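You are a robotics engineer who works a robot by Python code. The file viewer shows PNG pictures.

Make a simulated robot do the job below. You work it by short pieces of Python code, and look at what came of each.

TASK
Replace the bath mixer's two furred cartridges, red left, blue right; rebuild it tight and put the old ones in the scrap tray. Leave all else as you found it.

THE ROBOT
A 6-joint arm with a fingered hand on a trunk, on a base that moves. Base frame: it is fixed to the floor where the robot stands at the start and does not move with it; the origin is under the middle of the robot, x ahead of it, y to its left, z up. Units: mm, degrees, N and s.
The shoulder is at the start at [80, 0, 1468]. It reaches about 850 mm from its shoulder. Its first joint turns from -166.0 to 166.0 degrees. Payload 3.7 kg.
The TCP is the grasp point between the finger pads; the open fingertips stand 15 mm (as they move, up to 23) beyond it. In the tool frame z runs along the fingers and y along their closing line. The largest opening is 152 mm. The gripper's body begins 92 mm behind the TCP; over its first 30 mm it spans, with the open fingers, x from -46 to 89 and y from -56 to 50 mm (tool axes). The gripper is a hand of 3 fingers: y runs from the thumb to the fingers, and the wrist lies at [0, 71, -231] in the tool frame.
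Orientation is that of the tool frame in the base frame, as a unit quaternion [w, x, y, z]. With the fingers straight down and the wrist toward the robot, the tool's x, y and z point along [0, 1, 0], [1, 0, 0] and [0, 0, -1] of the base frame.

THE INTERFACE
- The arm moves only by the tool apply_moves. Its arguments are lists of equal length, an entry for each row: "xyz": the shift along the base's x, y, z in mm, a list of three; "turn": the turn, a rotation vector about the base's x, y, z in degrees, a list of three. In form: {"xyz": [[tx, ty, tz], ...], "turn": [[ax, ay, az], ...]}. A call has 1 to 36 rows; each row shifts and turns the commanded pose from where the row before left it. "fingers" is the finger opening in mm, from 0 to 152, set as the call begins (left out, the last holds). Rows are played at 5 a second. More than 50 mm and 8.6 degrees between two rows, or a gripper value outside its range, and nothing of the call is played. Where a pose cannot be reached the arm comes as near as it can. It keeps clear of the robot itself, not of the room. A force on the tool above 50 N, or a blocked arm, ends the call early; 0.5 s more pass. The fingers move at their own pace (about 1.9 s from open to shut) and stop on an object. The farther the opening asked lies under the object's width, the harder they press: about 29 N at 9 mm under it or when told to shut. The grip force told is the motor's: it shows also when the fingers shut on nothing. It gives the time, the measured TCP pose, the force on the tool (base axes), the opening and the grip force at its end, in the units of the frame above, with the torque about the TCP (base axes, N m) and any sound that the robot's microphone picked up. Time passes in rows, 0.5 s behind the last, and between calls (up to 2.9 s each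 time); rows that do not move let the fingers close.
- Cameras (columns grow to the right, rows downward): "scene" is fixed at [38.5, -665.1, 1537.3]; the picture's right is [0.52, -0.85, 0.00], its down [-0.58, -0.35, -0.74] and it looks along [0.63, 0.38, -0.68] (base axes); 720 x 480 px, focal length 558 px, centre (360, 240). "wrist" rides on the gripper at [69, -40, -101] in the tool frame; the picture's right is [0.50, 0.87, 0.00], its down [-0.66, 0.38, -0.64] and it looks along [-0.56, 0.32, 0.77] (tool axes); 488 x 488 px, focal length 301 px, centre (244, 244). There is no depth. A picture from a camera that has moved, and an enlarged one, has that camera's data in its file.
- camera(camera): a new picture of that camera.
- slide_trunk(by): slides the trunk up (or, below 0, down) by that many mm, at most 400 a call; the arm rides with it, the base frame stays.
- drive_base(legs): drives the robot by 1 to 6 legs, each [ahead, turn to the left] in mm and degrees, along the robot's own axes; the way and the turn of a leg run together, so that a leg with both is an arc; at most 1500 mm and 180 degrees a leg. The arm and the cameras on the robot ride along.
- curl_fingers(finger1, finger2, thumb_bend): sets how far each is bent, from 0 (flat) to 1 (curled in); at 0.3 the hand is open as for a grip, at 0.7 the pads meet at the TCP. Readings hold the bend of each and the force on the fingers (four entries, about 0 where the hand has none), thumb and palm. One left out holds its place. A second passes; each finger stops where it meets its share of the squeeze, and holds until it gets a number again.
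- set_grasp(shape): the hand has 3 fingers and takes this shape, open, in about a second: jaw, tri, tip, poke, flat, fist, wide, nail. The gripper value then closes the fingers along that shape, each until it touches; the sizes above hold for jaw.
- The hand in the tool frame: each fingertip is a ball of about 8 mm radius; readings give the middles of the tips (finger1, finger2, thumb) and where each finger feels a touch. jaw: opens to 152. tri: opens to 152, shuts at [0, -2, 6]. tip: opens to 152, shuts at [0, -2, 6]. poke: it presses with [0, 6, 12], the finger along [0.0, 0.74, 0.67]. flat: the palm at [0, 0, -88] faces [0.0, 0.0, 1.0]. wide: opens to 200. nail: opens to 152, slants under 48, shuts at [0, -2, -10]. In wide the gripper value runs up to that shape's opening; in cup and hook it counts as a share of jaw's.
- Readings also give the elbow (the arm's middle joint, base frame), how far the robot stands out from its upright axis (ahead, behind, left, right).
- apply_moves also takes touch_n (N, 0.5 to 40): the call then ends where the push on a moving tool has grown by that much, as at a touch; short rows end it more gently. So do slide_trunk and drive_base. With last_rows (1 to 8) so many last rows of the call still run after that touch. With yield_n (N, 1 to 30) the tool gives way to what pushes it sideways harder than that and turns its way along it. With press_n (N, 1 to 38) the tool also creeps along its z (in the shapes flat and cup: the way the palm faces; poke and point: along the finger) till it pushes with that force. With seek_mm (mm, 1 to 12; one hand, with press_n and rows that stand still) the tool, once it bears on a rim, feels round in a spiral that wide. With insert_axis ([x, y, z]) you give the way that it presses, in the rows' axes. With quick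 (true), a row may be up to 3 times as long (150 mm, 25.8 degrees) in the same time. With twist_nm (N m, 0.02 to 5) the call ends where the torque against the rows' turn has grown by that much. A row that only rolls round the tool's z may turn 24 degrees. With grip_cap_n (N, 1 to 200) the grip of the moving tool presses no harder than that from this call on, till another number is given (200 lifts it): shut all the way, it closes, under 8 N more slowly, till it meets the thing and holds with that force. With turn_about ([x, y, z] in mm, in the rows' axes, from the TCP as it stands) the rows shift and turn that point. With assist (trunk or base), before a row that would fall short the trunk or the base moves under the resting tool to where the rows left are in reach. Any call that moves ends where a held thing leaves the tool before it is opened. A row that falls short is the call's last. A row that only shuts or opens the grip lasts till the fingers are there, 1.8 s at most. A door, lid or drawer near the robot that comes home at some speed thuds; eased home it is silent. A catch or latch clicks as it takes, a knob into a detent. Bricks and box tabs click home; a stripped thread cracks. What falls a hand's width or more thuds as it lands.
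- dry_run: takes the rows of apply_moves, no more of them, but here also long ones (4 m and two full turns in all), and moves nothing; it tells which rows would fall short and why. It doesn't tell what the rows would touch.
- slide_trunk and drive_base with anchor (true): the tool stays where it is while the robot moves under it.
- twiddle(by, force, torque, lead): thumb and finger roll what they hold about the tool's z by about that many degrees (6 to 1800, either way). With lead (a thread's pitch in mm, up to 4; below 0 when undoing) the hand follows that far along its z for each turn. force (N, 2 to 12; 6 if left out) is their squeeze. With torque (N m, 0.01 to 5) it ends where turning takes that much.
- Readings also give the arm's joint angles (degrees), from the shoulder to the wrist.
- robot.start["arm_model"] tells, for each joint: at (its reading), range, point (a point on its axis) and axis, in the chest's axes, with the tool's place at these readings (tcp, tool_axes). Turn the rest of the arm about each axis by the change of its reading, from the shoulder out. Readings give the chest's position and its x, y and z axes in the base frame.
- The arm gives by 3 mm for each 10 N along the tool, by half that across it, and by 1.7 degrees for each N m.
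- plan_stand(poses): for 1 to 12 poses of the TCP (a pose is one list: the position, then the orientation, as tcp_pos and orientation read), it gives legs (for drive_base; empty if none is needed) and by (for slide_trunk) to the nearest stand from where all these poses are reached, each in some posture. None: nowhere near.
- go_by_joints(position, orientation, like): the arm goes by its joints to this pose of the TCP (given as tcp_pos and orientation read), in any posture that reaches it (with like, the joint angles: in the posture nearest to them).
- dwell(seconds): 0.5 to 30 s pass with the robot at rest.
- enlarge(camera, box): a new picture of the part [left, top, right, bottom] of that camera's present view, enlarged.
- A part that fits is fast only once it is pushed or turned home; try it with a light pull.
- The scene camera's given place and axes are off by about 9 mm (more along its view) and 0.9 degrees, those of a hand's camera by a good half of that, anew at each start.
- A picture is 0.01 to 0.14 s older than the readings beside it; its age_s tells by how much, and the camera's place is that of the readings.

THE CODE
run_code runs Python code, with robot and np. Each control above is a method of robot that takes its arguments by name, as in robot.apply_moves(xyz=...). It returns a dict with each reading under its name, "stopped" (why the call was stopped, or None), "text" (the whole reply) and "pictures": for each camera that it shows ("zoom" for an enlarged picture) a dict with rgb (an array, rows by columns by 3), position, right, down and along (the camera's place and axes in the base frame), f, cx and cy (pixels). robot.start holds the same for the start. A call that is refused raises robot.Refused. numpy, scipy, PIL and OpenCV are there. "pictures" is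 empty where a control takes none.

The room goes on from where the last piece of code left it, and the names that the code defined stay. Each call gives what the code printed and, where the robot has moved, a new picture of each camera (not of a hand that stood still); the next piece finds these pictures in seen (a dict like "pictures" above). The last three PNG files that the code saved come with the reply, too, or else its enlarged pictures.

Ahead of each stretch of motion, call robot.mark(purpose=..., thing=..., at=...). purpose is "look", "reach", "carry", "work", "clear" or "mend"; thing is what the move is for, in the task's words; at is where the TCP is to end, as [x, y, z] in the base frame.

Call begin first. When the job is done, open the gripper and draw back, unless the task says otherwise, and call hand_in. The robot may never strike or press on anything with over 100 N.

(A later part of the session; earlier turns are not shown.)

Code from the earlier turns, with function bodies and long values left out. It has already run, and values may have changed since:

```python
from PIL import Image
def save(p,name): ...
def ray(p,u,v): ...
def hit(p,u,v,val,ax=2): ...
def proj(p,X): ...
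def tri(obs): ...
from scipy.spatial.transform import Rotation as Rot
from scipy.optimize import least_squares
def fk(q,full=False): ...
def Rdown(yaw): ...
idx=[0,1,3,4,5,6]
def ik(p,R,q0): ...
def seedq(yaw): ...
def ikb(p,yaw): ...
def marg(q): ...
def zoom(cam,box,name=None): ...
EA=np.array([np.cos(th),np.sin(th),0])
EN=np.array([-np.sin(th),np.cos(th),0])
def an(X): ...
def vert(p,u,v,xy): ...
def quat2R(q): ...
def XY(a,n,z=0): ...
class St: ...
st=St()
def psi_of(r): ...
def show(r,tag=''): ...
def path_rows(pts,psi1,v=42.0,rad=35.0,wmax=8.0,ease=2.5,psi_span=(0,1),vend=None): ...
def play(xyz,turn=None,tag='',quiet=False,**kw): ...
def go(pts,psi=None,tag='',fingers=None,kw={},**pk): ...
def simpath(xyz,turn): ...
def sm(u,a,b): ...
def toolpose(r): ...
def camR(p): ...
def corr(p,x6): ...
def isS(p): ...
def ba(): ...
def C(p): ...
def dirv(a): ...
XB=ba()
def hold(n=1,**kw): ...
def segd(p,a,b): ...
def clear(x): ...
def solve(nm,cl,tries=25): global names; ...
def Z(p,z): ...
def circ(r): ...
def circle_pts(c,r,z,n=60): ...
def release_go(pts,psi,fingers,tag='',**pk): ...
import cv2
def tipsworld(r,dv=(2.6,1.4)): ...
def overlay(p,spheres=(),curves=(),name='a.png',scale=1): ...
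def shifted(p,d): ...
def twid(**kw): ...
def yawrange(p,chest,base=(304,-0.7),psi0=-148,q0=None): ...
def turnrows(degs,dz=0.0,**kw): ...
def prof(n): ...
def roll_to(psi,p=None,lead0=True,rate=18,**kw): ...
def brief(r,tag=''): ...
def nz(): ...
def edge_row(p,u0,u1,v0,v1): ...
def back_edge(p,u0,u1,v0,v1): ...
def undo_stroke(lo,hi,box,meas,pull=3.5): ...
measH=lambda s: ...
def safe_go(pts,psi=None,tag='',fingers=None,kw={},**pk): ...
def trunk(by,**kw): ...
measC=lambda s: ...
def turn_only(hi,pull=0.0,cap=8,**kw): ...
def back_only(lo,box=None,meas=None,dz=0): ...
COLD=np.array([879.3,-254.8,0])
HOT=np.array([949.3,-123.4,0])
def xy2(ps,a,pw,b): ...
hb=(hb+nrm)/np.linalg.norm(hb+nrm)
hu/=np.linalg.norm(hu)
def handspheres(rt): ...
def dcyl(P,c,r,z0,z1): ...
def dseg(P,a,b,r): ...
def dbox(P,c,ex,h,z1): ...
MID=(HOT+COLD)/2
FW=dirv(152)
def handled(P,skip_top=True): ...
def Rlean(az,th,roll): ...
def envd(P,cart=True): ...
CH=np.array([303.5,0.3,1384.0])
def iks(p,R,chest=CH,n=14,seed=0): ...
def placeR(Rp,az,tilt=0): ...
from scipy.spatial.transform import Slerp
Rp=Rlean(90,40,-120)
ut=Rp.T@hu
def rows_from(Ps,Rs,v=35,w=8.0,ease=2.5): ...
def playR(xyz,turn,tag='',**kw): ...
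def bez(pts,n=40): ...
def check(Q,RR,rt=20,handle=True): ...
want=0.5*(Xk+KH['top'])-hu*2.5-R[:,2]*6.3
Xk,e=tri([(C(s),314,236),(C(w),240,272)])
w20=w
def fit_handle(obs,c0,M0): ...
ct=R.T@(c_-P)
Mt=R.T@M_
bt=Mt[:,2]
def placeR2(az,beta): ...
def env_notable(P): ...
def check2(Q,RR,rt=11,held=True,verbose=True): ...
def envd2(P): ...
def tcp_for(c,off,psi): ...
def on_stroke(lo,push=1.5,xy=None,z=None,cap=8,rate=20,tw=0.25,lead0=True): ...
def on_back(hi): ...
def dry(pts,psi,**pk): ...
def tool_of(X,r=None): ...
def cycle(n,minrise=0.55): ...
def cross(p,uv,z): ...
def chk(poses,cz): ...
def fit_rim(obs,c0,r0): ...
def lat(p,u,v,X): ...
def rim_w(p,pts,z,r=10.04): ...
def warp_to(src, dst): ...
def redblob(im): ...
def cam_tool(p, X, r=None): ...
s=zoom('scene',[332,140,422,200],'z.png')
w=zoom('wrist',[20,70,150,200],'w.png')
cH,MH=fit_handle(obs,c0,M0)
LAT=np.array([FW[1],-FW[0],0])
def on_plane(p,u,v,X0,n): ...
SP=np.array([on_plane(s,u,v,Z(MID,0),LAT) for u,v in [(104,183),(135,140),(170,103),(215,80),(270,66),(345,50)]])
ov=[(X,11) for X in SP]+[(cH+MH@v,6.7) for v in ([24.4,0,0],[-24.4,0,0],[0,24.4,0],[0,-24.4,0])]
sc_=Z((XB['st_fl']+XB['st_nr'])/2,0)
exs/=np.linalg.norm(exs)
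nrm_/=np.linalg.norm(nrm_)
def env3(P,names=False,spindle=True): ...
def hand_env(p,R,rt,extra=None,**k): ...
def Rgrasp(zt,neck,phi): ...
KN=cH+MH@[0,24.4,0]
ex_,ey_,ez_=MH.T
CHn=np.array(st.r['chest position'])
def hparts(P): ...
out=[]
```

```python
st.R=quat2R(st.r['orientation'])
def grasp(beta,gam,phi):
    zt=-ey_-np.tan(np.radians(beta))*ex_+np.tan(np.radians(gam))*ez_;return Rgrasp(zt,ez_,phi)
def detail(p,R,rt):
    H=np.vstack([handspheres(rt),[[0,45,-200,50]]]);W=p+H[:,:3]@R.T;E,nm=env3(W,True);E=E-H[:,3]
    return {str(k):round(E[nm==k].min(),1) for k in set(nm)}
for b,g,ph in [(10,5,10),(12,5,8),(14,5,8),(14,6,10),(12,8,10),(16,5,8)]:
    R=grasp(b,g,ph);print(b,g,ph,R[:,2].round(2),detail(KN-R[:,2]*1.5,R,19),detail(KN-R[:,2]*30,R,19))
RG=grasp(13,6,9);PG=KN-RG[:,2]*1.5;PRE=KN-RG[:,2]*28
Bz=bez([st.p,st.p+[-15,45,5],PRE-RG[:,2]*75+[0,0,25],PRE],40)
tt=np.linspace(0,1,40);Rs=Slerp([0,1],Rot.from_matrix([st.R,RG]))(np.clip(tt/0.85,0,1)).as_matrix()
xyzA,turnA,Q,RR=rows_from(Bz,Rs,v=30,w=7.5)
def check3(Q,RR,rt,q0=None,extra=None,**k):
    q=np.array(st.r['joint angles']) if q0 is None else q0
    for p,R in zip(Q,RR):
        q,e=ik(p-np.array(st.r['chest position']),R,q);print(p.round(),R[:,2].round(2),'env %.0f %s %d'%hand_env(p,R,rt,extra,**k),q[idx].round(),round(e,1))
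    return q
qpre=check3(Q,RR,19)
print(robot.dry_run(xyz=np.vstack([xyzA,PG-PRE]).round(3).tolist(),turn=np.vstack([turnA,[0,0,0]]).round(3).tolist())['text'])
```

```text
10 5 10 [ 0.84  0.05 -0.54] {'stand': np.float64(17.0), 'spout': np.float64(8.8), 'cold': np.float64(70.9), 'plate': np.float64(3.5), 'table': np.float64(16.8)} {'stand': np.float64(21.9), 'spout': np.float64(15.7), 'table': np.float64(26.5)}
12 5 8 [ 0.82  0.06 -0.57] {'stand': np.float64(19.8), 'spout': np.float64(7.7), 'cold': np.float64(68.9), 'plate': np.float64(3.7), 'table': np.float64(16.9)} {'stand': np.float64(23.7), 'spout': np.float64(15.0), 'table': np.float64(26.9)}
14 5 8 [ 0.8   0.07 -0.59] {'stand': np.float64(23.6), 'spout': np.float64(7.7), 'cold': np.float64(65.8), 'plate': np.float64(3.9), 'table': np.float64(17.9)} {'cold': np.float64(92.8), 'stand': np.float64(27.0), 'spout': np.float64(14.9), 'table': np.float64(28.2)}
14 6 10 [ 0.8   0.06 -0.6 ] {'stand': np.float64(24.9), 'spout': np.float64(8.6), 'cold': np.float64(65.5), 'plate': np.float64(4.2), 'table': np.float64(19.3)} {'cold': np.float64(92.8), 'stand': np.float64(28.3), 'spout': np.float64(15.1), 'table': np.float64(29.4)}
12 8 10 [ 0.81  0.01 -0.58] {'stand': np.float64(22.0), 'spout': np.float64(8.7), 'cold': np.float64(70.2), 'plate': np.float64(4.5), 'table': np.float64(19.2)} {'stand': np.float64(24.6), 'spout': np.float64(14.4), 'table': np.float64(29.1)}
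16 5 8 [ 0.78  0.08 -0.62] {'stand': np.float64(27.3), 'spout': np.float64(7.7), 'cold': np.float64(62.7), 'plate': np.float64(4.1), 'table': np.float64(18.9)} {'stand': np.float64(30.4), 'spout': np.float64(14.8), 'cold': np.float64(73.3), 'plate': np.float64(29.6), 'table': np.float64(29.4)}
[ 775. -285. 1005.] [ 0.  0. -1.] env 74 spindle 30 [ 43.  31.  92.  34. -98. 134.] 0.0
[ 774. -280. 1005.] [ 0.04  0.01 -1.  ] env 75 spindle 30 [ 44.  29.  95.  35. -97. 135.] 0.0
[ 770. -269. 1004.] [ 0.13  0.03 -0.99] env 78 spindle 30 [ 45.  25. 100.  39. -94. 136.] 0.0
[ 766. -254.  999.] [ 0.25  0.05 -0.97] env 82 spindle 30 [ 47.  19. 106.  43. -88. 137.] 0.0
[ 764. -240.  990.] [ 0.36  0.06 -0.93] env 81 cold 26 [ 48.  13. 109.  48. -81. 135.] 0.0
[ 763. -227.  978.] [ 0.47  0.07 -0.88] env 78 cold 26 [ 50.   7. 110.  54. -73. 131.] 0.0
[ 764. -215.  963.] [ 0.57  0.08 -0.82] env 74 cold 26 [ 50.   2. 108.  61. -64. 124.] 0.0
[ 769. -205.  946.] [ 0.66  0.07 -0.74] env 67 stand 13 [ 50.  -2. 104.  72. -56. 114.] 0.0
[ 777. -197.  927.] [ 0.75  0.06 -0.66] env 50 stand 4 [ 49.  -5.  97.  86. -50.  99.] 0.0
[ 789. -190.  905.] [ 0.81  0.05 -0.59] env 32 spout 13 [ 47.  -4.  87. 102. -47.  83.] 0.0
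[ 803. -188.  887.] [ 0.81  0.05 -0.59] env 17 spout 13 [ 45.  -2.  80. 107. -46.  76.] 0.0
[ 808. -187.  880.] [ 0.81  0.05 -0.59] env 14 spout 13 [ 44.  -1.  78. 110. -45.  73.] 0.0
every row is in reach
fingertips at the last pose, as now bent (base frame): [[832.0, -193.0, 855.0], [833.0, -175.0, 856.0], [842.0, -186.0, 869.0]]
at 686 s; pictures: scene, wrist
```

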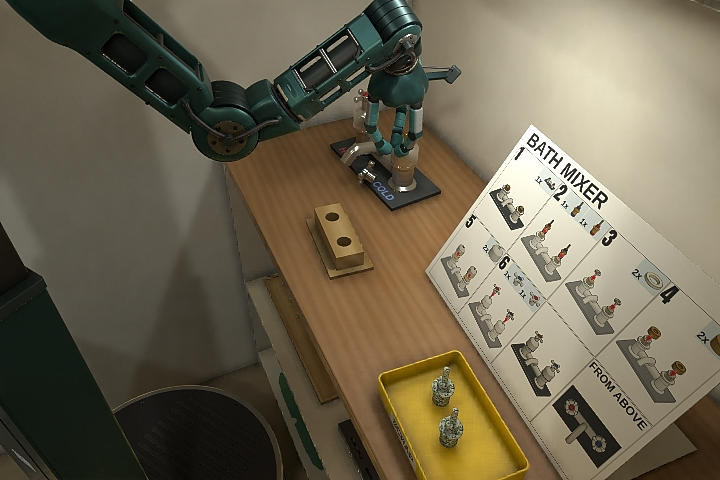

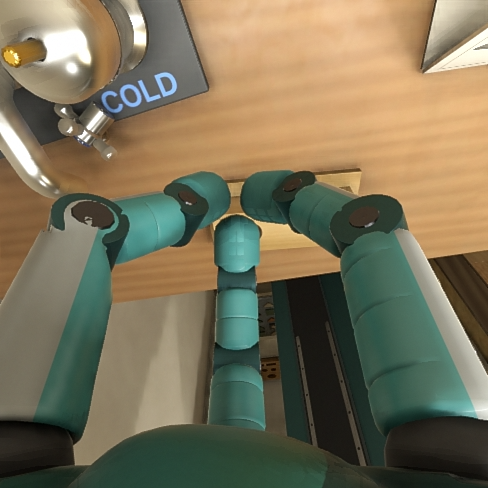

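```python
def swing(p0,R0_,q0,p1,R1_,via6=-28,bow=(0,0,0),n=60,q1seed=(13,6,0,70,-99,-56,16)):
    ch=np.array(st.r['chest position'])
    qa,e=ik(p0-ch,R0_,q0);qb,e2=ik(p1-ch,R1_,np.array(q1seed,float));assert e<0.5 and e2<0.5
    t=np.linspace(0,1,n);Qj=qa+np.outer(t,qb-qa);Qj[:,5]+=(via6-0.5*(qa[5]+qb[5]))*np.sin(np.pi*t)
    Rs=[fk(q)[1] for q in Qj];Rs[0]=R0_;Rs[-1]=R1_
    Ps=bez([p0,p0+(p1-p0)*0.2+bow,p1-R1_[:,2]*45+[0,0,12],p1],n)
    return Ps,Rs,qa,qb
qg,_=ik(PG-CHn,RG,qpre)
pl=PG+[-45,-5,50]
for phi in (9,-30):
  Rpl=Rgrasp(dirv(-28.2),np.array([0,0,-1.]),phi);ppl=Z(COLD,996)-Rpl[:,2]*23
  for v6 in (-30,-45):
    Ps,Rs,qa,qb=swing(pl,RG,qg,ppl,Rpl,v6,(-10,0,70))
    x_,t_,Q2,RR2=rows_from(Ps,Rs,v=30,w=7.5);print('phi',phi,'via',v6,'rows',len(x_),'total turn',np.linalg.norm(t_,axis=1).sum().round())
    if v6==-30: check3(Q2[::2],RR2[::2],10,qa,extra=[0,0,24,32])
```

```text
phi 9 via -30 rows 39 total turn 278.0
[ 785. -191.  914.] [ 0.81  0.05 -0.59] env 12 spout 45 [ 48.  -5.  90. 100. -47.  86.] 0.0
[ 785. -192.  922.] [ 0.75 -0.02 -0.66] env 16 spout 45 [ 45.  -6.  97.  88. -43.  92.] 0.0
[ 787. -194.  935.] [ 0.65 -0.17 -0.74] env 24 spout 45 [ 39.  -7. 106.  64. -41. 103.] 0.0
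[ 788. -196.  946.] [ 0.55 -0.33 -0.77] env 32 spout 45 [ 32.  -6. 112.  42. -42. 112.] 0.0
[ 790. -198.  956.] [ 0.47 -0.48 -0.74] env 31 cold 45 [ 25.  -5. 114.  24. -45. 115.] 0.0
[ 793. -200.  965.] [ 0.42 -0.62 -0.66] env 30 cold 45 [ 20.  -4. 114.  11. -48. 113.] 0.0
[ 796. -203.  973.] [ 0.39 -0.73 -0.56] env 30 cold 45 [ 15.  -3. 113.   0. -51. 108.] 0.0
[ 799. -206.  979.] [ 0.39 -0.81 -0.43] env 31 cold 45 [ 12.  -3. 111.  -8. -52. 100.] 0.0
[ 802. -208.  985.] [ 0.42 -0.86 -0.3 ] env 33 cold 45 [ 10.  -3. 109. -14. -53.  91.] 0.0
[ 806. -211.  989.] [ 0.47 -0.86 -0.18] env 35 spindle 45 [  9.  -3. 107. -19. -53.  81.] 0.0
[ 810. -214.  993.] [ 0.54 -0.84 -0.07] env 32 spindle 45 [  9.  -3. 105. -24. -53.  70.] 0.0
[ 814. -217.  996.] [ 0.61 -0.79  0.01] env 29 spindle 45 [ 10.  -4. 103. -28. -53.  58.] 0.0
[ 819. -220.  998.] [ 0.69 -0.72  0.07] env 26 spindle 45 [ 11.  -4. 102. -32. -53.  47.] 0.0
[ 824. -223.  999.] [ 0.75 -0.65  0.09] env 23 spindle 45 [ 12.  -4. 100. -37. -53.  35.] 0.0
[ 829. -226. 1000.] [ 0.81 -0.58  0.09] env 19 spindle 45 [ 13.  -3.  99. -44. -53.  25.] 0.0
[ 834. -230. 1000.] [ 0.85 -0.52  0.07] env 16 spindle 45 [ 14.  -2.  97. -52. -53.  16.] 0.0
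[ 840. -233. 1000.] [ 0.88 -0.48  0.04] env 12 spindle 45 [ 14.  -1.  94. -61. -53.  10.] 0.0
[ 846. -237.  999.] [ 0.89 -0.46  0.01] env 8 spindle 45 [ 14.   0.  91. -73. -53.   6.] 0.0
[ 852. -240.  998.] [ 0.89 -0.46 -0.  ] env 5 spindle 45 [ 13.   2.  85. -86. -54.   5.] 0.0
[ 858. -243.  996.] [ 0.88 -0.47 -0.  ] env 3 spindle 45 [  13.    4.   78. -100.  -56.    7.] 0.0
phi 9 via -45 rows 39 total turn 272.0
phi -30 via -30 rows 34 total turn 241.0
[ 785. -191.  914.] [ 0.81  0.05 -0.59] env 12 spout 45 [ 48.  -5.  90. 100. -47.  86.] 0.0
[ 785. -192.  923.] [ 0.76 -0.03 -0.65] env 16 spout 45 [ 45.  -6.  97.  89. -43.  91.] 0.0
[ 787. -194.  938.] [ 0.67 -0.19 -0.72] env 25 spout 45 [ 39.  -7. 106.  67. -39. 100.] 0.0
[ 789. -197.  950.] [ 0.59 -0.35 -0.73] env 31 cold 45 [ 32.  -7. 111.  46. -39. 107.] 0.0
[ 792. -199.  961.] [ 0.52 -0.5  -0.69] env 29 cold 45 [ 26.  -7. 114.  28. -40. 110.] 0.0
[ 795. -202.  970.] [ 0.48 -0.64 -0.6 ] env 28 cold 45 [ 20.  -6. 114.  14. -41. 108.] 0.0
[ 798. -205.  978.] [ 0.46 -0.74 -0.49] env 30 cold 45 [ 16.  -5. 113.   4. -42. 103.] 0.0
[ 802. -208.  985.] [ 0.47 -0.81 -0.36] env 32 cold 45 [ 13.  -5. 111.  -4. -42.  95.] 0.0
[ 806. -212.  990.] [ 0.5  -0.83 -0.23] env 33 spindle 45 [ 12.  -5. 108.  -9. -42.  85.] 0.0
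[ 811. -215.  994.] [ 0.55 -0.83 -0.1 ] env 30 spindle 45 [ 12.  -5. 106. -13. -42.  74.] 0.0
[ 816. -218.  997.] [ 0.62 -0.79 -0.  ] env 27 spindle 45 [ 13.  -5. 104. -17. -42.  62.] 0.0
[ 822. -222.  999.] [ 0.68 -0.73  0.07] env 24 spindle 45 [ 14.  -5. 102. -20. -43.  50.] 0.0
[ 828. -226. 1000.] [ 0.75 -0.66  0.11] env 21 spindle 45 [ 16.  -4. 101. -24. -44.  38.] 0.0
[ 834. -230. 1000.] [ 0.8  -0.59  0.11] env 17 spindle 45 [ 17.  -3.  99. -30. -46.  27.] 0.0
[ 840. -233. 1000.] [ 0.84 -0.53  0.09] env 13 spindle 45 [ 17.  -2.  98. -37. -48.  18.] 0.0
[ 847. -237.  999.] [ 0.87 -0.49  0.06] env 8 spindle 45 [ 17.  -1.  96. -46. -50.  12.] 0.0
[ 855. -242.  997.] [ 0.88 -0.47  0.02] env 5 spindle 45 [ 16.   1.  92. -57. -52.   7.] 0.0
[ 859. -244.  996.] [ 0.88 -0.47  0.  ] env 3 spindle 45 [ 15.   3.  90. -64. -53.   6.] 0.0
phi -30 via -45 rows 34 total turn 235.0
at 686 s; pictures: none, as the robot has not moved
```

```python
robot.mark(purpose='mend',thing='blue handle',at=[float(v) for v in PG.round(1)])
r=playR(xyzA,turnA,'to fallen handle',fingers=22)
print(np.degrees(Rot.from_matrix(quat2R(r['orientation'])@RG.T).as_rotvec()).round(2))
s=zoom('scene',[322,140,412,200],'z.png');w=zoom('wrist',[150,70,330,250],'w.png')
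```

```text
to fallen handle t 688.5 stop None | tcp [809.1, -187.8, 879.1] cmd [ 808.26 -186.98  879.84] psi 170.8 tilt [46.27  3.12] | F [0.2, -0.6, -0.9] M [-0.03, 0.0, 0.01] | w 22.3 g 0.0
     finger forces: [0.0, 0.0, 0.1, 0.1, 0.1, 0.0]
     fingertips: [[17.5, 9.9, 6.1], [-16.2, 9.5, 6.1], [-0.5, -19.5, 6.3]]
     joints allow a turn about the tool's z of: [40.0, -300.0]
[-0.27  0.12  0.36]
at 689 s; pictures: scene, wrist, z.png, w.png
```

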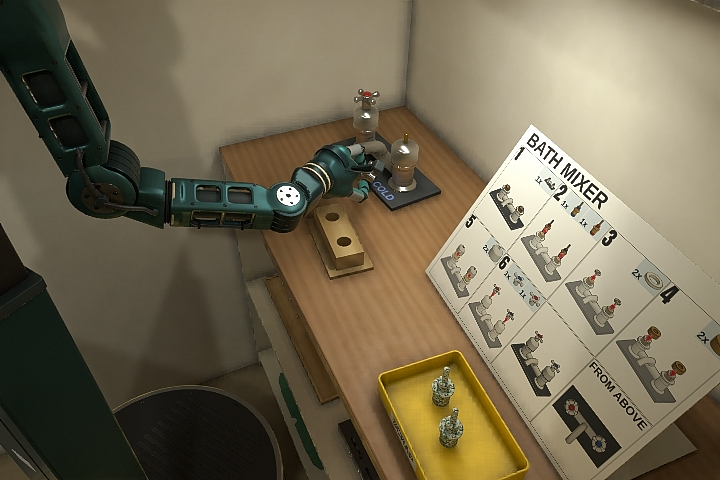

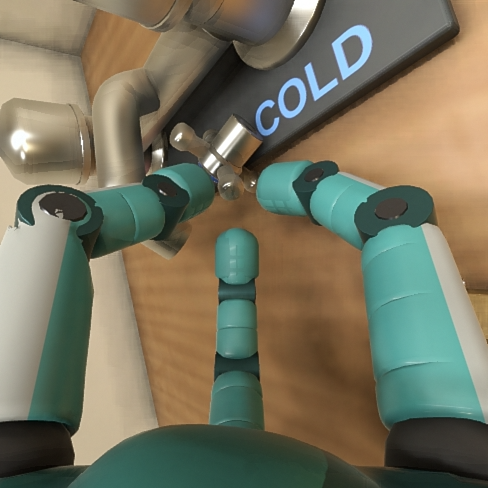

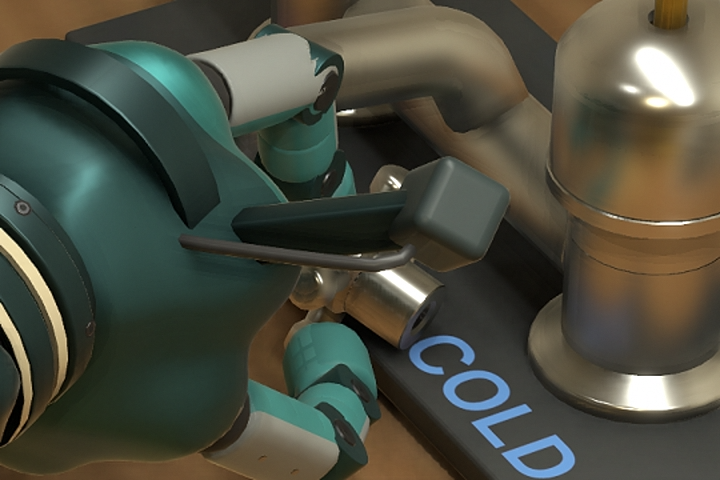

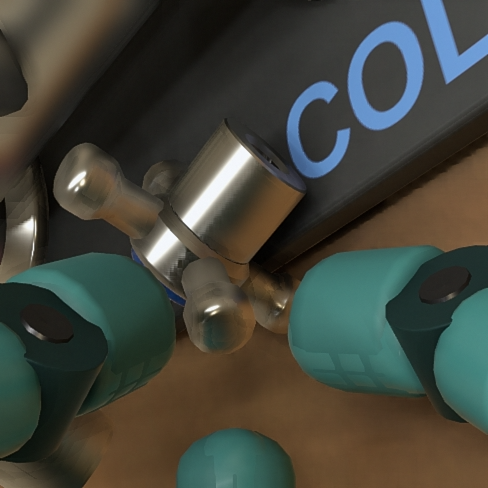

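```python
LOC=dict(top=[24.4,0,0],low=[-24.4,0,0],right=[0,-24.4,0],left=[0,24.4,0],bore=[0,0,23.0],cap=[0,0,-7.0])
ob=dict(left=(219,315),top=(88,182),bore=(267,157))
for k,uv in ob.items(): print(k,proj(C(w),cH+MH@LOC[k]).round(1),uv)
def f_(x):
    return np.r_[np.concatenate([(proj(C(w),cH+x+MH@LOC[k])-uv)/3 for k,uv in ob.items()]),x/1.8]
o=least_squares(f_,np.zeros(3));print(o.x,o.fun.round(1))
Kw=KN+o.x;print('knob in tool: by reading',tool_of(KN),'by camera',cam_tool(w,Kw),'mixed',tool_of(Kw))
print(np.array(w['position'])-np.array(st.r['tcp_pos'])-toolpose(st.r)[1]@np.array([69,-40,-101]))
P,R=toolpose(st.r)
overlay(w,[(t,8) for t in tipsworld(st.r)]+[(Kw,6.7)],[np.array([P+R@[0,0,z] for z in (0,28,50)])],'a.png')
```

```text
left [225.8 317.9] (219, 315)
top [ 95.1 184.7] (88, 182)
bore [272.4 157.5] (267, 157)
[0.81 0.2  0.85] [ 0.2  0.3  0.2  0.2 -0.2 -0.5  0.4  0.1  0.5]
knob in tool: by reading [-0.83 -0.09 26.93] by camera [-0.59 -2.17 27.49] mixed [-1.13 -1.24 27.1 ]
[-0.86  0.6  -0.45]
at 689 s; pictures: a.png
```

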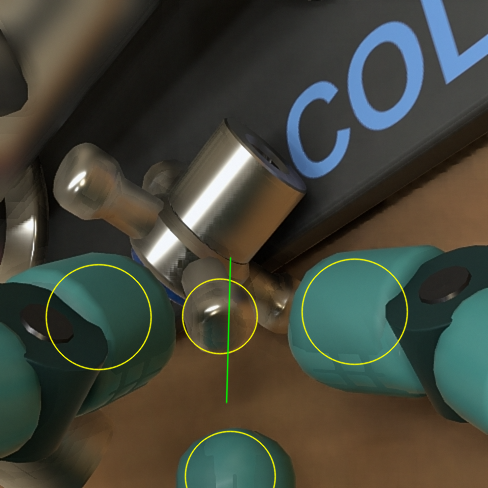

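```python
lat_=st.R@np.array([-0.8,-1.8,0]);zt=st.R[:,2]
rows=[lat_*0.6+zt*3,lat_*0.4+zt*5,zt*5,zt*4.5,zt*3.5,zt*2.5,zt*1.5,zt*1.0,zt*0]
r=playR(rows,np.zeros((len(rows),3)),'onto knob',touch_n=2.5)
s=zoom('scene',[322,140,412,200],'z.png');w=zoom('wrist',[150,90,330,270],'w.png')
```

```text
onto knob t 690.5 stop None | tcp [830.8, -184.1, 865.9] cmd [ 830.37 -185.02  866.15] psi 170.9 tilt [46.33  3.08] | F [-0.4, -0.9, 0.8] M [-0.03, -0.04, 0.0] | w 22.3 g 0.1
     finger forces: [0.0, 0.1, 0.1, 0.0, 0.6, 0.0]
     fingertips: [[17.5, 9.9, 6.1], [-16.2, 9.5, 6.1], [-0.8, -18.6, 6.4]]
     touch: [-, -, [4.1, -21.3, 16.0]]
     joints allow a turn about the tool's z of: [110.0, -360.0]
at 691 s; pictures: scene, wrist, z.png, w.png
```

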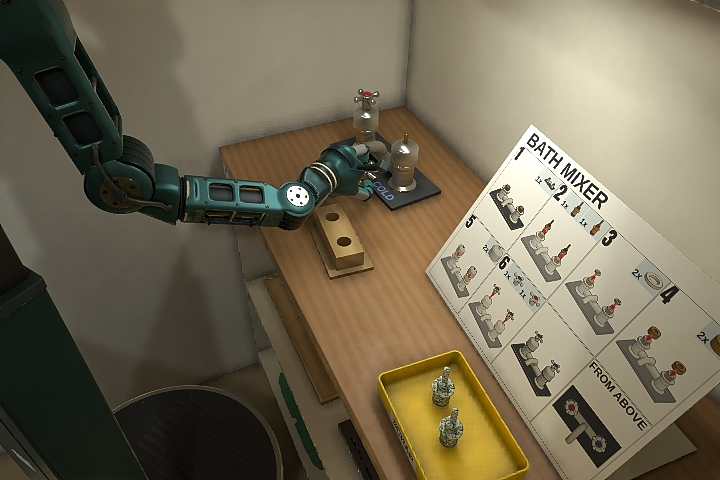

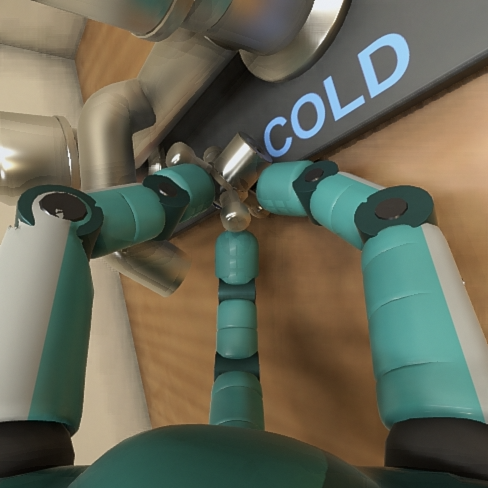

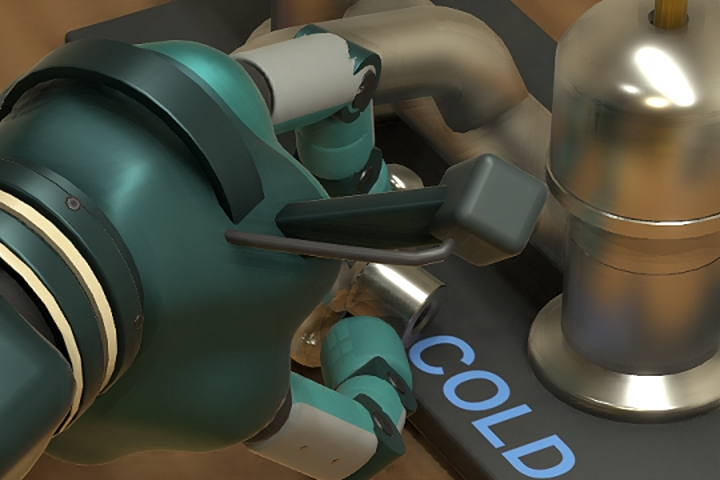

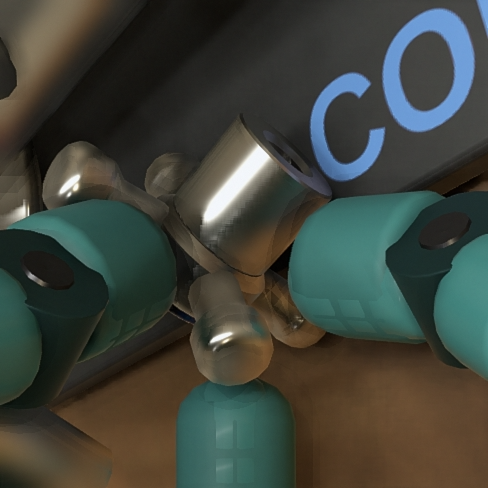

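```python
r=playR(np.zeros((5,3)),np.zeros((5,3)),'grip knob',fingers=0,grip_cap_n=14)
s=zoom('scene',[322,140,412,200],'z.png');w=zoom('wrist',[150,90,330,270],'w.png')
```

```text
grip knob t 692.8 stop None | tcp [831.4, -183.3, 866.8] cmd [ 830.37 -185.02  866.15] psi 170.8 tilt [46.47  3.32] | F [1.9, 0.3, 2.3] M [0.03, -0.14, 0.03] | w 8.4 g 14.2
     mean force: [0.29, 0.22, 1.62]
     finger forces: [13.2, 12.5, 0.0, 0.0, 15.4, 0.1]
     fingertips: [[8.1, 5.7, 5.7], [-6.6, 4.3, 4.8], [0.8, -13.0, 4.7]]
     touch: [[5.5, 0.8, 4.6], [-4.3, -0.4, 7.3], [-0.1, -10.6, 9.9]]
     joints allow a turn about the tool's z of: [110.0, -360.0]
at 693 s; pictures: scene, wrist, z.png, w.png
```

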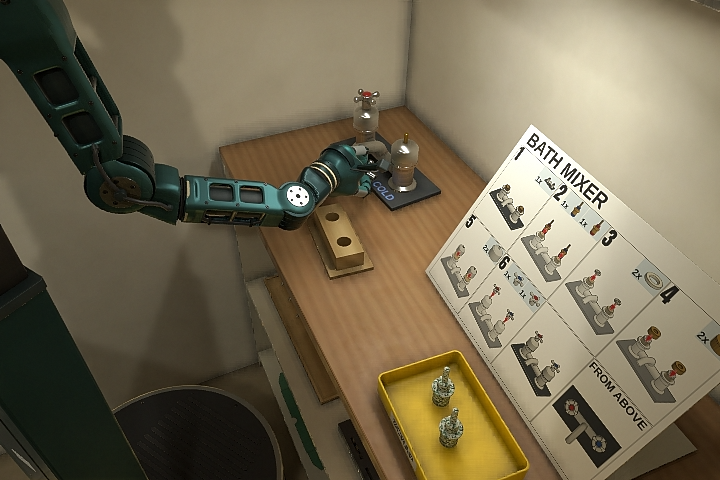

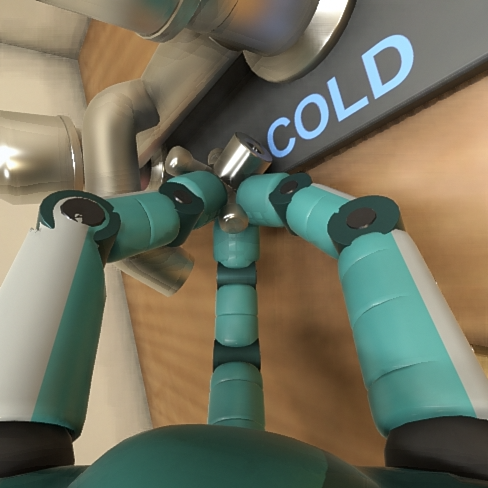

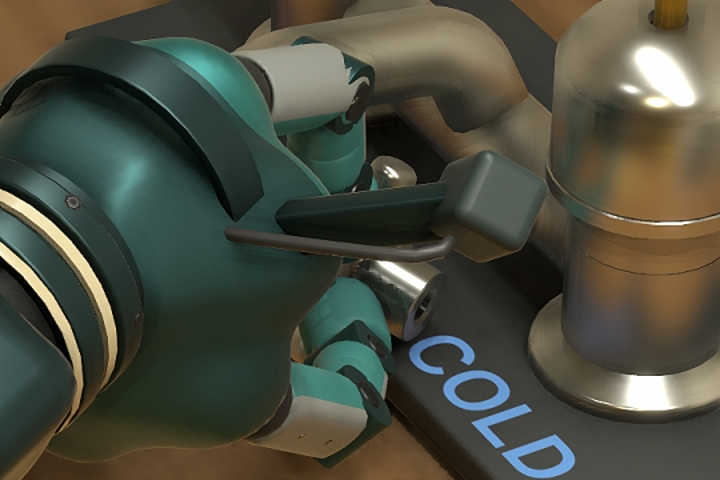

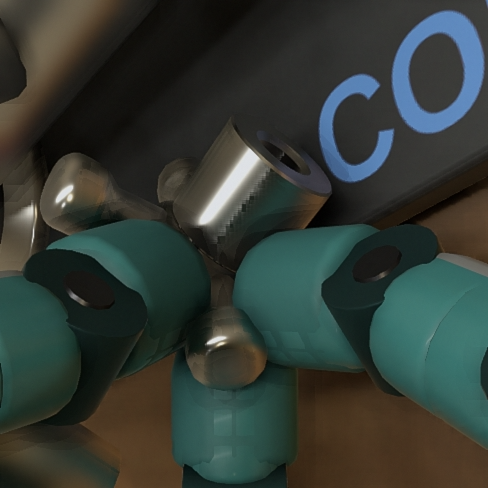

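```python
pl=st.p+[-48,-10,48]
Bz=bez([st.p,st.p+[-8,-3,12],pl],20)
x_,t_,Q,RR=rows_from(Bz,[st.R]*20,v=14,w=7.5)
check3(Q,RR,10)
r=playR(x_,t_,'lift handle')
s=zoom('scene',[300,130,405,200],'z.png');w=zoom('wrist',[150,90,330,270],'w.png')
```

```text
[ 830. -185.  866.] [ 0.81  0.05 -0.59] env 6 spout 17 [ 41.   2.  70. 115. -44.  67.] 0.0
[ 828. -186.  869.] [ 0.81  0.05 -0.59] env 6 spout 17 [ 41.   2.  71. 114. -44.  68.] 0.0
[ 821. -188.  877.] [ 0.81  0.05 -0.59] env 8 spout 16 [ 42.   1.  75. 111. -44.  71.] 0.0
[ 812. -190.  886.] [ 0.81  0.05 -0.59] env 14 spout 15 [ 44.  -1.  79. 108. -45.  75.] 0.0
[ 803. -191.  896.] [ 0.81  0.05 -0.59] env 23 spout 13 [ 46.  -2.  82. 105. -46.  79.] 0.0
[ 793. -193.  904.] [ 0.81  0.05 -0.59] env 33 spout 13 [ 47.  -4.  86. 103. -47.  82.] 0.0
[ 785. -194.  911.] [ 0.81  0.05 -0.59] env 41 stand 7 [ 49.  -5.  89. 101. -48.  85.] 0.0
[ 782. -195.  914.] [ 0.81  0.05 -0.59] env 42 stand 6 [ 49.  -5.  90. 100. -49.  86.] 0.0
lift handle t 694.7 stop None | tcp [783.3, -193.2, 914.0] cmd [ 782.37 -195.02  914.15] psi 170.9 tilt [46.24  3.15] | F [-0.4, -0.2, -1.7] M [0.03, 0.02, 0.0] | w 8.1 g 14.0
     finger forces: [16.0, 11.4, 0.0, 0.1, 12.8, 0.0]
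     fingertips: [[8.1, 5.7, 5.7], [-6.6, 4.3, 4.8], [0.8, -13.0, 4.7]]
     touch: [[6.0, 0.1, 6.4], [-3.2, -0.2, 7.8], [1.5, -7.8, 7.4]]
     joints allow a turn about the tool's z of: [30.0, -300.0]
at 695 s; pictures: scene, wrist, z.png, w.png
```

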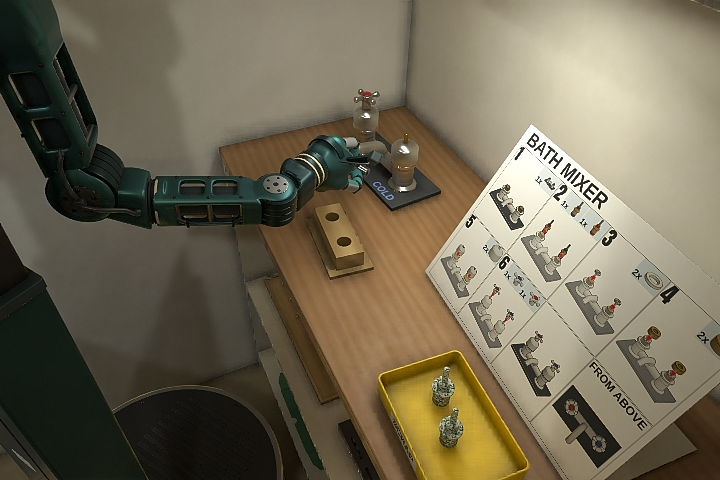

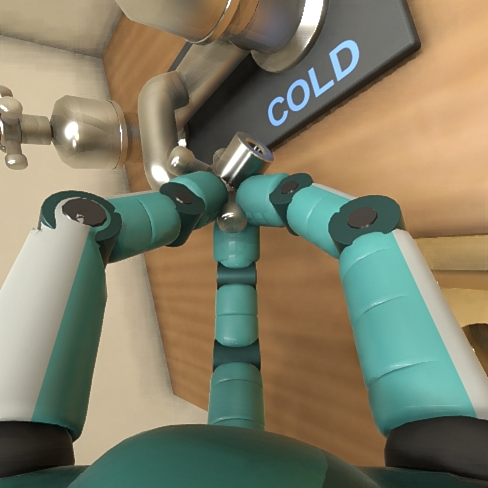

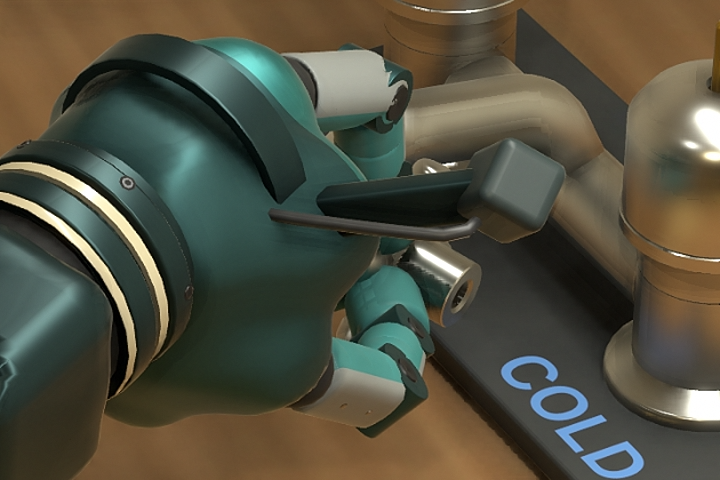

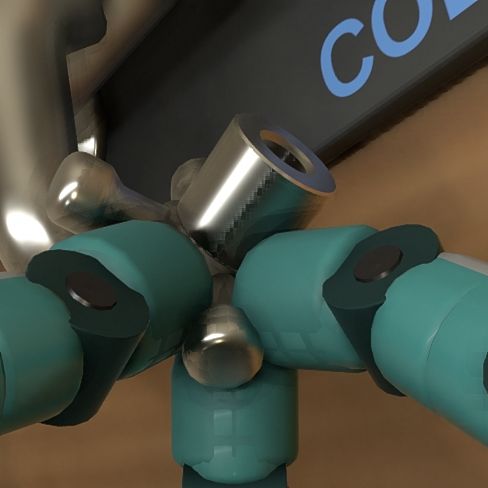

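```python
wa=zoom('wrist',[160,125,280,245])
def big(p,name,k=2,g=1.6):
    a=np.clip(p['rgb'].astype(float)*g,0,255).astype(np.uint8);Image.fromarray(cv2.resize(a,None,fx=k,fy=k,interpolation=cv2.INTER_CUBIC)).save(name)
big(wa,'w.png')
```

```text
at 695 s; pictures: w.png
```

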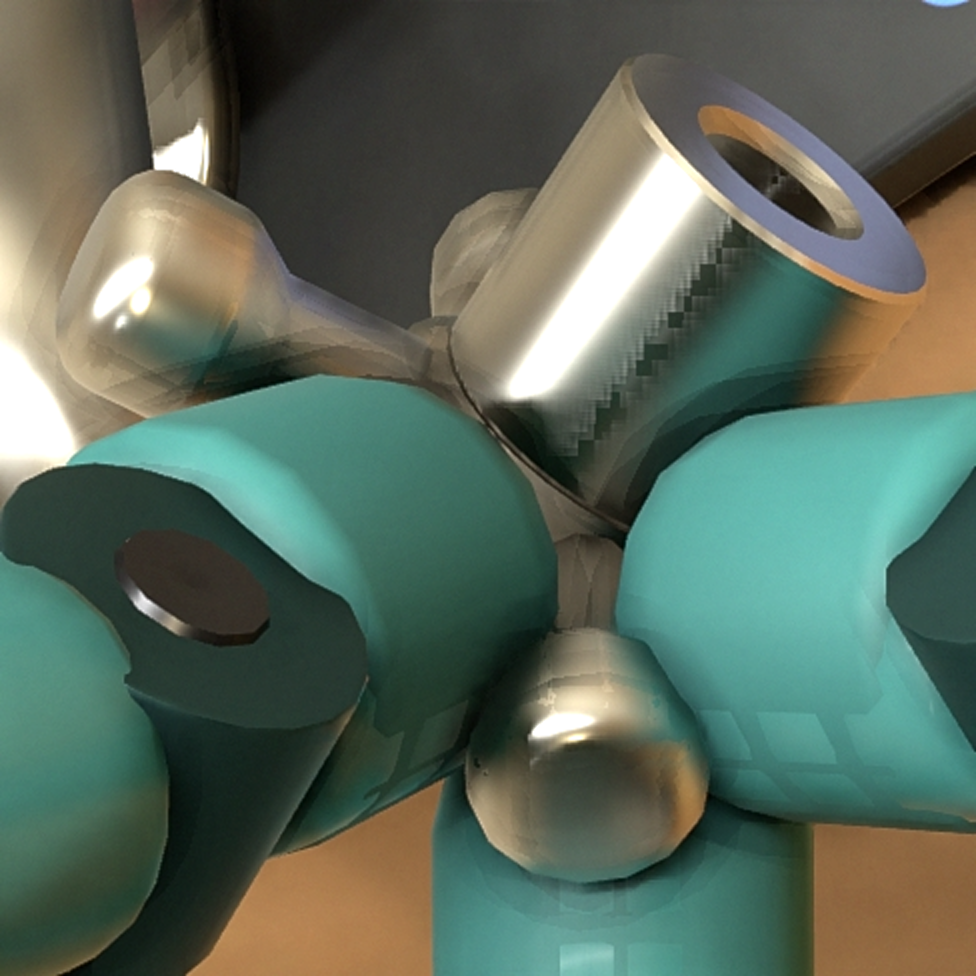

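```python
def toolcam(p,r=None):
    P,R=toolpose(st.r if r is None else r);q=dict(C(p));q0=np.array(p['position'])
    o=dict(q);o['position']=R.T@(np.array(q['position'])-q0)+np.array([69,-40,-101])
    for k in ('right','down','along'): o[k]=R.T@np.array(q[k])
    return o
def fit_inhand(p,k,ptsd,face,sil,c0,M0):
    q=toolcam(p)
    def f(x):
        M=Rot.from_rotvec(x[3:6]).as_matrix()@M0;c=x[:3];res=[]
        for nm,(u,v),wt_ in ptsd: res+=list((proj(q,c+M@LOC[nm])-[u/k,v/k])*wt_*130/q['f'])
        b=c+M@LOC['bore'];n=M[:,2]
        for u,v in face:
            o,d=ray(q,u/k,v/k);X=o+d*((b-o)@n)/(d@n);res.append((np.linalg.norm(X-b)-x[6])*0.8)
        for u,v in sil:
            o,d=ray(q,u/k,v/k);m=np.cross(d,n);res.append((abs((b-o)@m)/np.linalg.norm(m)-10.04)*2)
        res.append((x[6]-9.7)*2)
        return np.array(res)
    o=least_squares(f,np.r_[c0,0,0,0,9.7]);print('res',o.fun.round(2),'r',o.x[6].round(2))
    return o.x[:3],Rot.from_rotvec(o.x[3:6]).as_matrix()@M0
cT,MT=fit_inhand(wa,2,[('left',(588,755),1),('top',(172,290),1),('right',(520,277),0.5),('bore',(780,172),2)],
  [(632,68),(660,54),(720,73),(800,122),(870,187),(915,245),(926,275),(905,293),(850,278),(780,240),(700,175),(650,120)],[(622,68),(452,332),(922,300),(838,402)],np.array([0,0,25.]),RG.T@MH)
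print(cT,MT,'knob',cT+MT@LOC['left'],'bore',cT+MT@LOC['bore'],'phi',np.degrees(np.arctan2(MT[1,2],MT[0,2])))
def Rplace(MT,az=-28.2):
    Mw=np.c_[np.cross(-dirv(az),[0,0,-1.]),-dirv(az),[0,0,-1.]];return Mw@MT.T
RP=Rplace(MT);print(RP,np.linalg.det(RP))
for z in (975,960,950,942.5):
    p=Z(COLD,z)-RP@(cT+MT@LOC['bore']);H=handspheres(10);W=p+H[:,:3]@RP.T;E,nm=env3(W,True);E=E-H[:,3]
    print(z,p.round(1),{str(k):round(float(E[nm==k].min()),1) for k in set(nm)},ik(p-CHn,RP,np.array([13,6,0,70,-99,-56,16.]))[0][idx].round())
```

```text
res [ 0.08 -0.28  0.08  0.3   0.18  0.23  0.19  0.01  0.01 -0.06 -0.01  0.16 -0.19 -0.05  0.07 -0.04 -0.21 -0.06 -0.03  0.15 -0.07 -0.36  0.18 -0.2  -0.11] r 9.64
[ 0.57 -4.37 25.74] [[ 0.07 -0.01  1.  ]
 [-0.99  0.12  0.07]
 [-0.12 -0.99  0.  ]] knob [ 0.44 -1.47  1.51] bore [23.52 -2.79 25.8 ] phi 3.938053660438063
[[-0.03  0.36  0.93]
 [-0.06  0.93 -0.36]
 [-1.   -0.07 -0.  ]] 0.9999999999999996
975 [ 856.9 -241.3  998.3] {'cold': 32.6, 'stand': 47.5, 'spindle': 19.7} [ 17.   1.  83. -99. -45.   7.]
960 [ 856.9 -241.3  983.3] {'cold': 14.9, 'stand': 35.2, 'spindle': 10.0, 'spout': 63.1} [  17.    2.   79. -103.  -45.   12.]
950 [ 856.9 -241.3  973.3] {'cold': 8.0, 'stand': 27.7, 'spindle': 7.0, 'spout': 57.7} [  17.    3.   76. -105.  -46.   15.]
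942.5 [ 856.9 -241.3  965.8] {'cold': 2.3, 'stand': 22.8, 'spindle': 7.2, 'spout': 48.8} [  17.    3.   73. -107.  -46.   18.]
at 695 s; pictures: none, as the robot has not moved
```

```python
boreT=cT+MT@LOC['bore']
SPC=np.array([880.1,-254.9])
p1=Z(SPC,973)-RP@boreT
q0=np.array(st.r['joint angles']);ch=np.array(st.r['chest position'])
qb,_=ik(p1-ch,RP,np.array([13,6,0,70,-99,-56,16.]));print(qb[idx].round())
Ps=bez([st.p,st.p+(p1-st.p)*0.15+[-15,0,75],p1-RP[:,2]*55+[0,0,22],p1],50)
base=Slerp([0,1],Rot.from_matrix([st.R,RP]));tt=np.linspace(0,1,50);print('direct',np.degrees((Rot.from_matrix(RP@st.R.T)).magnitude()))
def trial(v):
    Rs=(Rot.from_rotvec(np.outer(np.sin(np.pi*tt),np.radians(v)))*base(tt)).as_matrix()
    x_,t_,Q,RR=rows_from(Ps,Rs,v=25,w=7.5);q=q0;mx=0;m6=99
    for p,R in zip(Q,RR):
        qn,e=ik(p-ch,R,q)
        if e>0.5: return None
        mx=max(mx,np.abs(qn-q).max());q=qn;m6=min(m6,abs(q[5]))
    if np.abs(q-qb).max()>2: return None
    return len(x_),round(mx),round(m6),v
import time;t0=time.time();res=[]
for vx in (-40,-20,0,20):
  for vy in (0,15,30,45):
    for vz in (-60,-45,-30,-15):
        o=trial((vx,vy,vz))
        if o: res.append(o)
res.sort();print(time.time()-t0);print(res[:25])
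```

```text
[  18.    1.   83. -100.  -45.    8.]
direct 94.29073955647245
4.337415456771851
[]
at 695 s; pictures: none, as the robot has not moved
```

```python
res=[]
for vx in (-40,-20,0,20,40):
  for vy in (45,55,65,75,85):
    for vz in (-45,-30,-15,0,15):
        o=trial((vx,vy,vz))
        if o: res.append(o)
res.sort();print(res[:30])
for v6 in (-15,-30):
    _,Rs,qa,qb_=swing(st.p,st.R,q0,p1,RP,v6,n=50);x_,t_,Q,RR=rows_from(Ps,Rs,v=25,w=7.5);print(v6,len(x_))
```

```text
[]
-15 40
-30 39
at 695 s; pictures: none, as the robot has not moved
```

```python
_,Rs,qa,qb_=swing(st.p,st.R,q0,p1,RP,-32,n=50);xS,tS,Q,RR=rows_from(Ps,Rs,v=25,w=8.4,ease=2.0);print(len(xS),np.linalg.norm(tS,axis=1).max())
ext=[*cT,31]
check3(Q,RR,10,extra=ext,spindle=False)
def held_clear(p,R):
    Pp=np.array([p+R@(cT+MT@LOC[k]) for k in ('top','low','right','left')]+[p+R@(cT+MT@[0,0,z]) for z in (0,13)]);return (env3(Pp)-np.array([7,7,7,7,12,14.2])).min()
print([round(float(held_clear(p,R))) for p,R in zip(Q,RR)])
if len(xS)<=36: print(robot.dry_run(xyz=xS.round(3).tolist(),turn=tS.round(3).tolist())['text'])
```

```text
34 8.359300557809382
[ 782. -195.  914.] [ 0.81  0.05 -0.59] env 16 spout 45 [ 49.  -5.  90. 100. -49.  86.] 0.0
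[ 782. -195.  917.] [ 0.79  0.03 -0.61] env 18 spout 45 [ 48.  -6.  93.  96. -47.  88.] 0.0
[ 782. -196.  925.] [ 0.74 -0.04 -0.68] env 22 spout 45 [ 46.  -7.  99.  84. -45.  94.] 0.0
[ 782. -197.  932.] [ 0.68 -0.12 -0.72] env 26 spout 45 [ 42.  -7. 104.  71. -43. 100.] 0.0
[ 782. -198.  939.] [ 0.62 -0.21 -0.76] env 31 spout 45 [ 39.  -7. 109.  58. -43. 105.] 0.0
[ 783. -199.  946.] [ 0.56 -0.29 -0.77] env 34 cold 45 [ 35.  -7. 112.  47. -44. 109.] 0.0
[ 783. -200.  952.] [ 0.51 -0.38 -0.77] env 33 cold 45 [ 31.  -6. 114.  36. -46. 112.] 0.0
[ 784. -201.  958.] [ 0.47 -0.46 -0.75] env 33 cold 45 [ 27.  -5. 116.  27. -48. 113.] 0.0
[ 785. -202.  963.] [ 0.43 -0.55 -0.72] env 33 cold 45 [ 24.  -5. 116.  19. -50. 113.] 0.0
[ 786. -203.  968.] [ 0.4  -0.62 -0.68] env 33 cold 45 [ 21.  -4. 117.  11. -52. 111.] 0.0
[ 787. -204.  973.] [ 0.38 -0.69 -0.62] env 34 cold 45 [ 18.  -4. 116.   5. -54. 109.] 0.0
[ 788. -205.  977.] [ 0.37 -0.75 -0.56] env 35 cold 45 [ 15.  -3. 115.  -0. -55. 106.] 0.0
[ 790. -206.  981.] [ 0.37 -0.79 -0.49] env 36 cold 45 [ 13.  -3. 114.  -5. -56. 102.] 0.0
[ 791. -208.  985.] [ 0.37 -0.83 -0.41] env 37 cold 45 [ 11.  -3. 113. -10. -57.  97.] 0.0
[ 793. -209.  988.] [ 0.39 -0.86 -0.34] env 38 cold 45 [ 10.  -3. 112. -14. -57.  93.] 0.0
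[ 795. -210.  991.] [ 0.41 -0.87 -0.26] env 40 cold 45 [  9.  -3. 110. -18. -57.  88.] 0.0
[ 797. -212.  994.] [ 0.44 -0.88 -0.19] env 41 cold 45 [  8.  -3. 109. -21. -57.  83.] 0.0
[ 800. -213.  996.] [ 0.47 -0.87 -0.12] env 41 cold 45 [  8.  -4. 107. -24. -57.  77.] 0.0
[ 802. -215.  998.] [ 0.51 -0.86 -0.06] env 42 cold 45 [  8.  -4. 106. -27. -57.  71.] 0.0
[ 805. -216. 1000.] [ 0.55 -0.83 -0.01] env 42 cold 45 [  8.  -4. 105. -30. -56.  65.] 0.0
[ 807. -218. 1002.] [ 0.6  -0.8   0.04] env 41 cold 45 [  8.  -4. 104. -33. -56.  59.] 0.0
[ 810. -220. 1003.] [ 0.64 -0.77  0.08] env 41 cold 45 [  9.  -4. 102. -36. -55.  53.] 0.0
[ 813. -221. 1004.] [ 0.68 -0.72  0.11] env 41 cold 45 [ 10.  -5. 101. -39. -54.  47.] 0.0
[ 816. -223. 1005.] [ 0.72 -0.68  0.13] env 40 cold 45 [ 11.  -5. 100. -42. -53.  41.] 0.0
[ 820. -225. 1005.] [ 0.76 -0.63  0.14] env 39 cold 45 [ 12.  -4.  99. -46. -53.  35.] 0.0
[ 823. -226. 1005.] [ 0.8  -0.59  0.14] env 38 cold 45 [ 13.  -4.  98. -49. -52.  30.] 0.0
[ 827. -228. 1005.] [ 0.83 -0.54  0.14] env 37 cold 45 [ 13.  -4.  97. -53. -50.  25.] 0.0
[ 830. -230. 1005.] [ 0.85 -0.5   0.13] env 35 cold 45 [ 14.  -4.  96. -58. -49.  20.] 0.0
[ 834. -232. 1004.] [ 0.88 -0.47  0.11] env 33 stand 42 [ 15.  -3.  94. -63. -48.  16.] 0.0
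[ 838. -233. 1003.] [ 0.9  -0.44  0.09] env 24 stand 42 [ 16.  -3.  93. -68. -47.  13.] 0.0
[ 843. -235. 1002.] [ 0.91 -0.41  0.07] env 23 stand 42 [ 16.  -2.  91. -74. -46.  10.] 0.0
[ 847. -237. 1001.] [ 0.92 -0.39  0.04] env 27 stand 42 [ 17.  -1.  89. -81. -45.   9.] 0.0
[ 852. -239.  999.] [ 0.93 -0.37  0.02] env 28 cold 45 [ 17.  -0.  86. -89. -45.   8.] 0.0
[ 856. -241.  997.] [ 0.93 -0.37  0.  ] env 27 cold 45 [ 17.   1.  84. -97. -44.   8.] 0.0
[ 858. -241.  996.] [ 0.93 -0.36 -0.  ] env 25 cold 4 [  18.    1.   83. -100.  -45.    8.] 0.0
[27, 29, 33, 38, 42, 41, 40, 39, 38, 37, 37, 38, 40, 42, 45, 48, 48, 47, 46, 45, 44, 43, 42, 40, 38, 36, 32, 29, 25, 21, 17, 13, 10, 9, 8]
every row is in reach
fingertips at the last pose, as now bent (base frame): [[865.0, -239.0, 987.0], [865.0, -239.0, 1001.0], [859.0, -255.0, 996.0]]
at 695 s; pictures: scene, wrist
```

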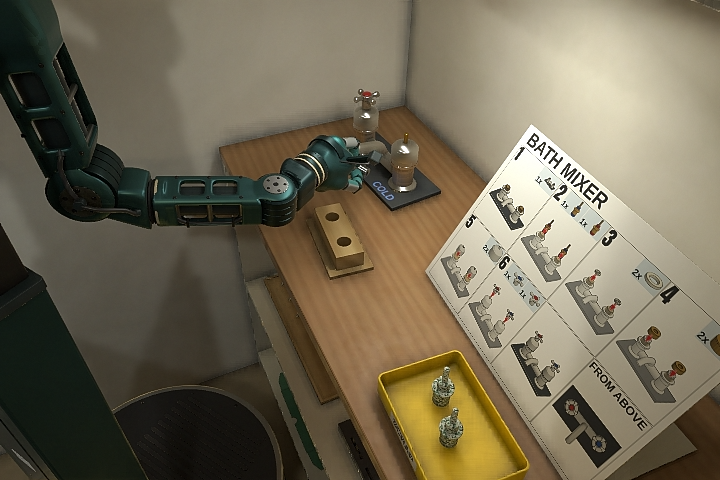

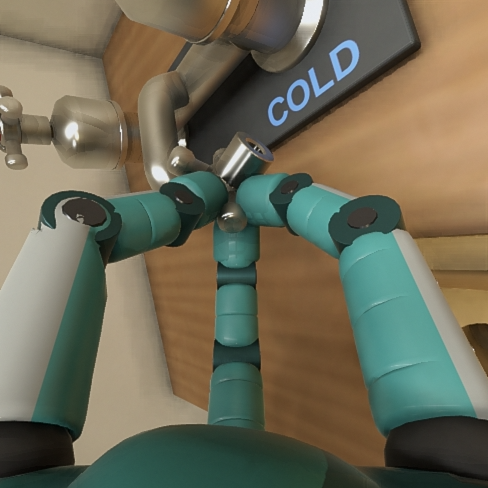

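```python
robot.mark(purpose='mend',thing='blue handle',at=[float(p1[0]),float(p1[1]),966.0])
r=playR(xS,tS,'swing handle upright')
print(np.degrees(Rot.from_matrix(quat2R(r['orientation'])@RP.T).as_rotvec()).round(2),r['joint angles'],r['chest position'])
s=zoom('scene',[372,100,438,144],'z.png');wa=zoom('wrist',[160,75,330,245]);big(wa,'w.png',k=2,g=1.4)
```

```text
swing handle upright t 702.0 stop None | tcp [858.6, -240.9, 996.3] cmd [ 857.74 -241.43  996.34] psi 68.7 tilt [ 53.39 -20.8 ] | F [-0.5, -0.4, -1.2] M [0.02, 0.01, 0.0] | w 8.5 g 14.3
     finger forces: [16.4, 8.9, 0.1, 0.0, 14.1, 0.0]
     fingertips: [[8.1, 5.7, 5.7], [-6.4, 3.4, 5.1], [0.8, -13.0, 4.7]]
     touch: [[6.5, 0.4, 7.0], [-2.7, 0.7, 6.4], [1.1, -7.3, 4.6]]
     joints allow a turn about the tool's z of: [260.0, -60.0]
[-0.12  0.04  0.09] [17.7, 1.4, 0.0, 82.2, -100.1, -44.3, 8.6] [303.8, -1.7, 1395.6]
at 702 s; pictures: scene, wrist, z.png, w.png
```

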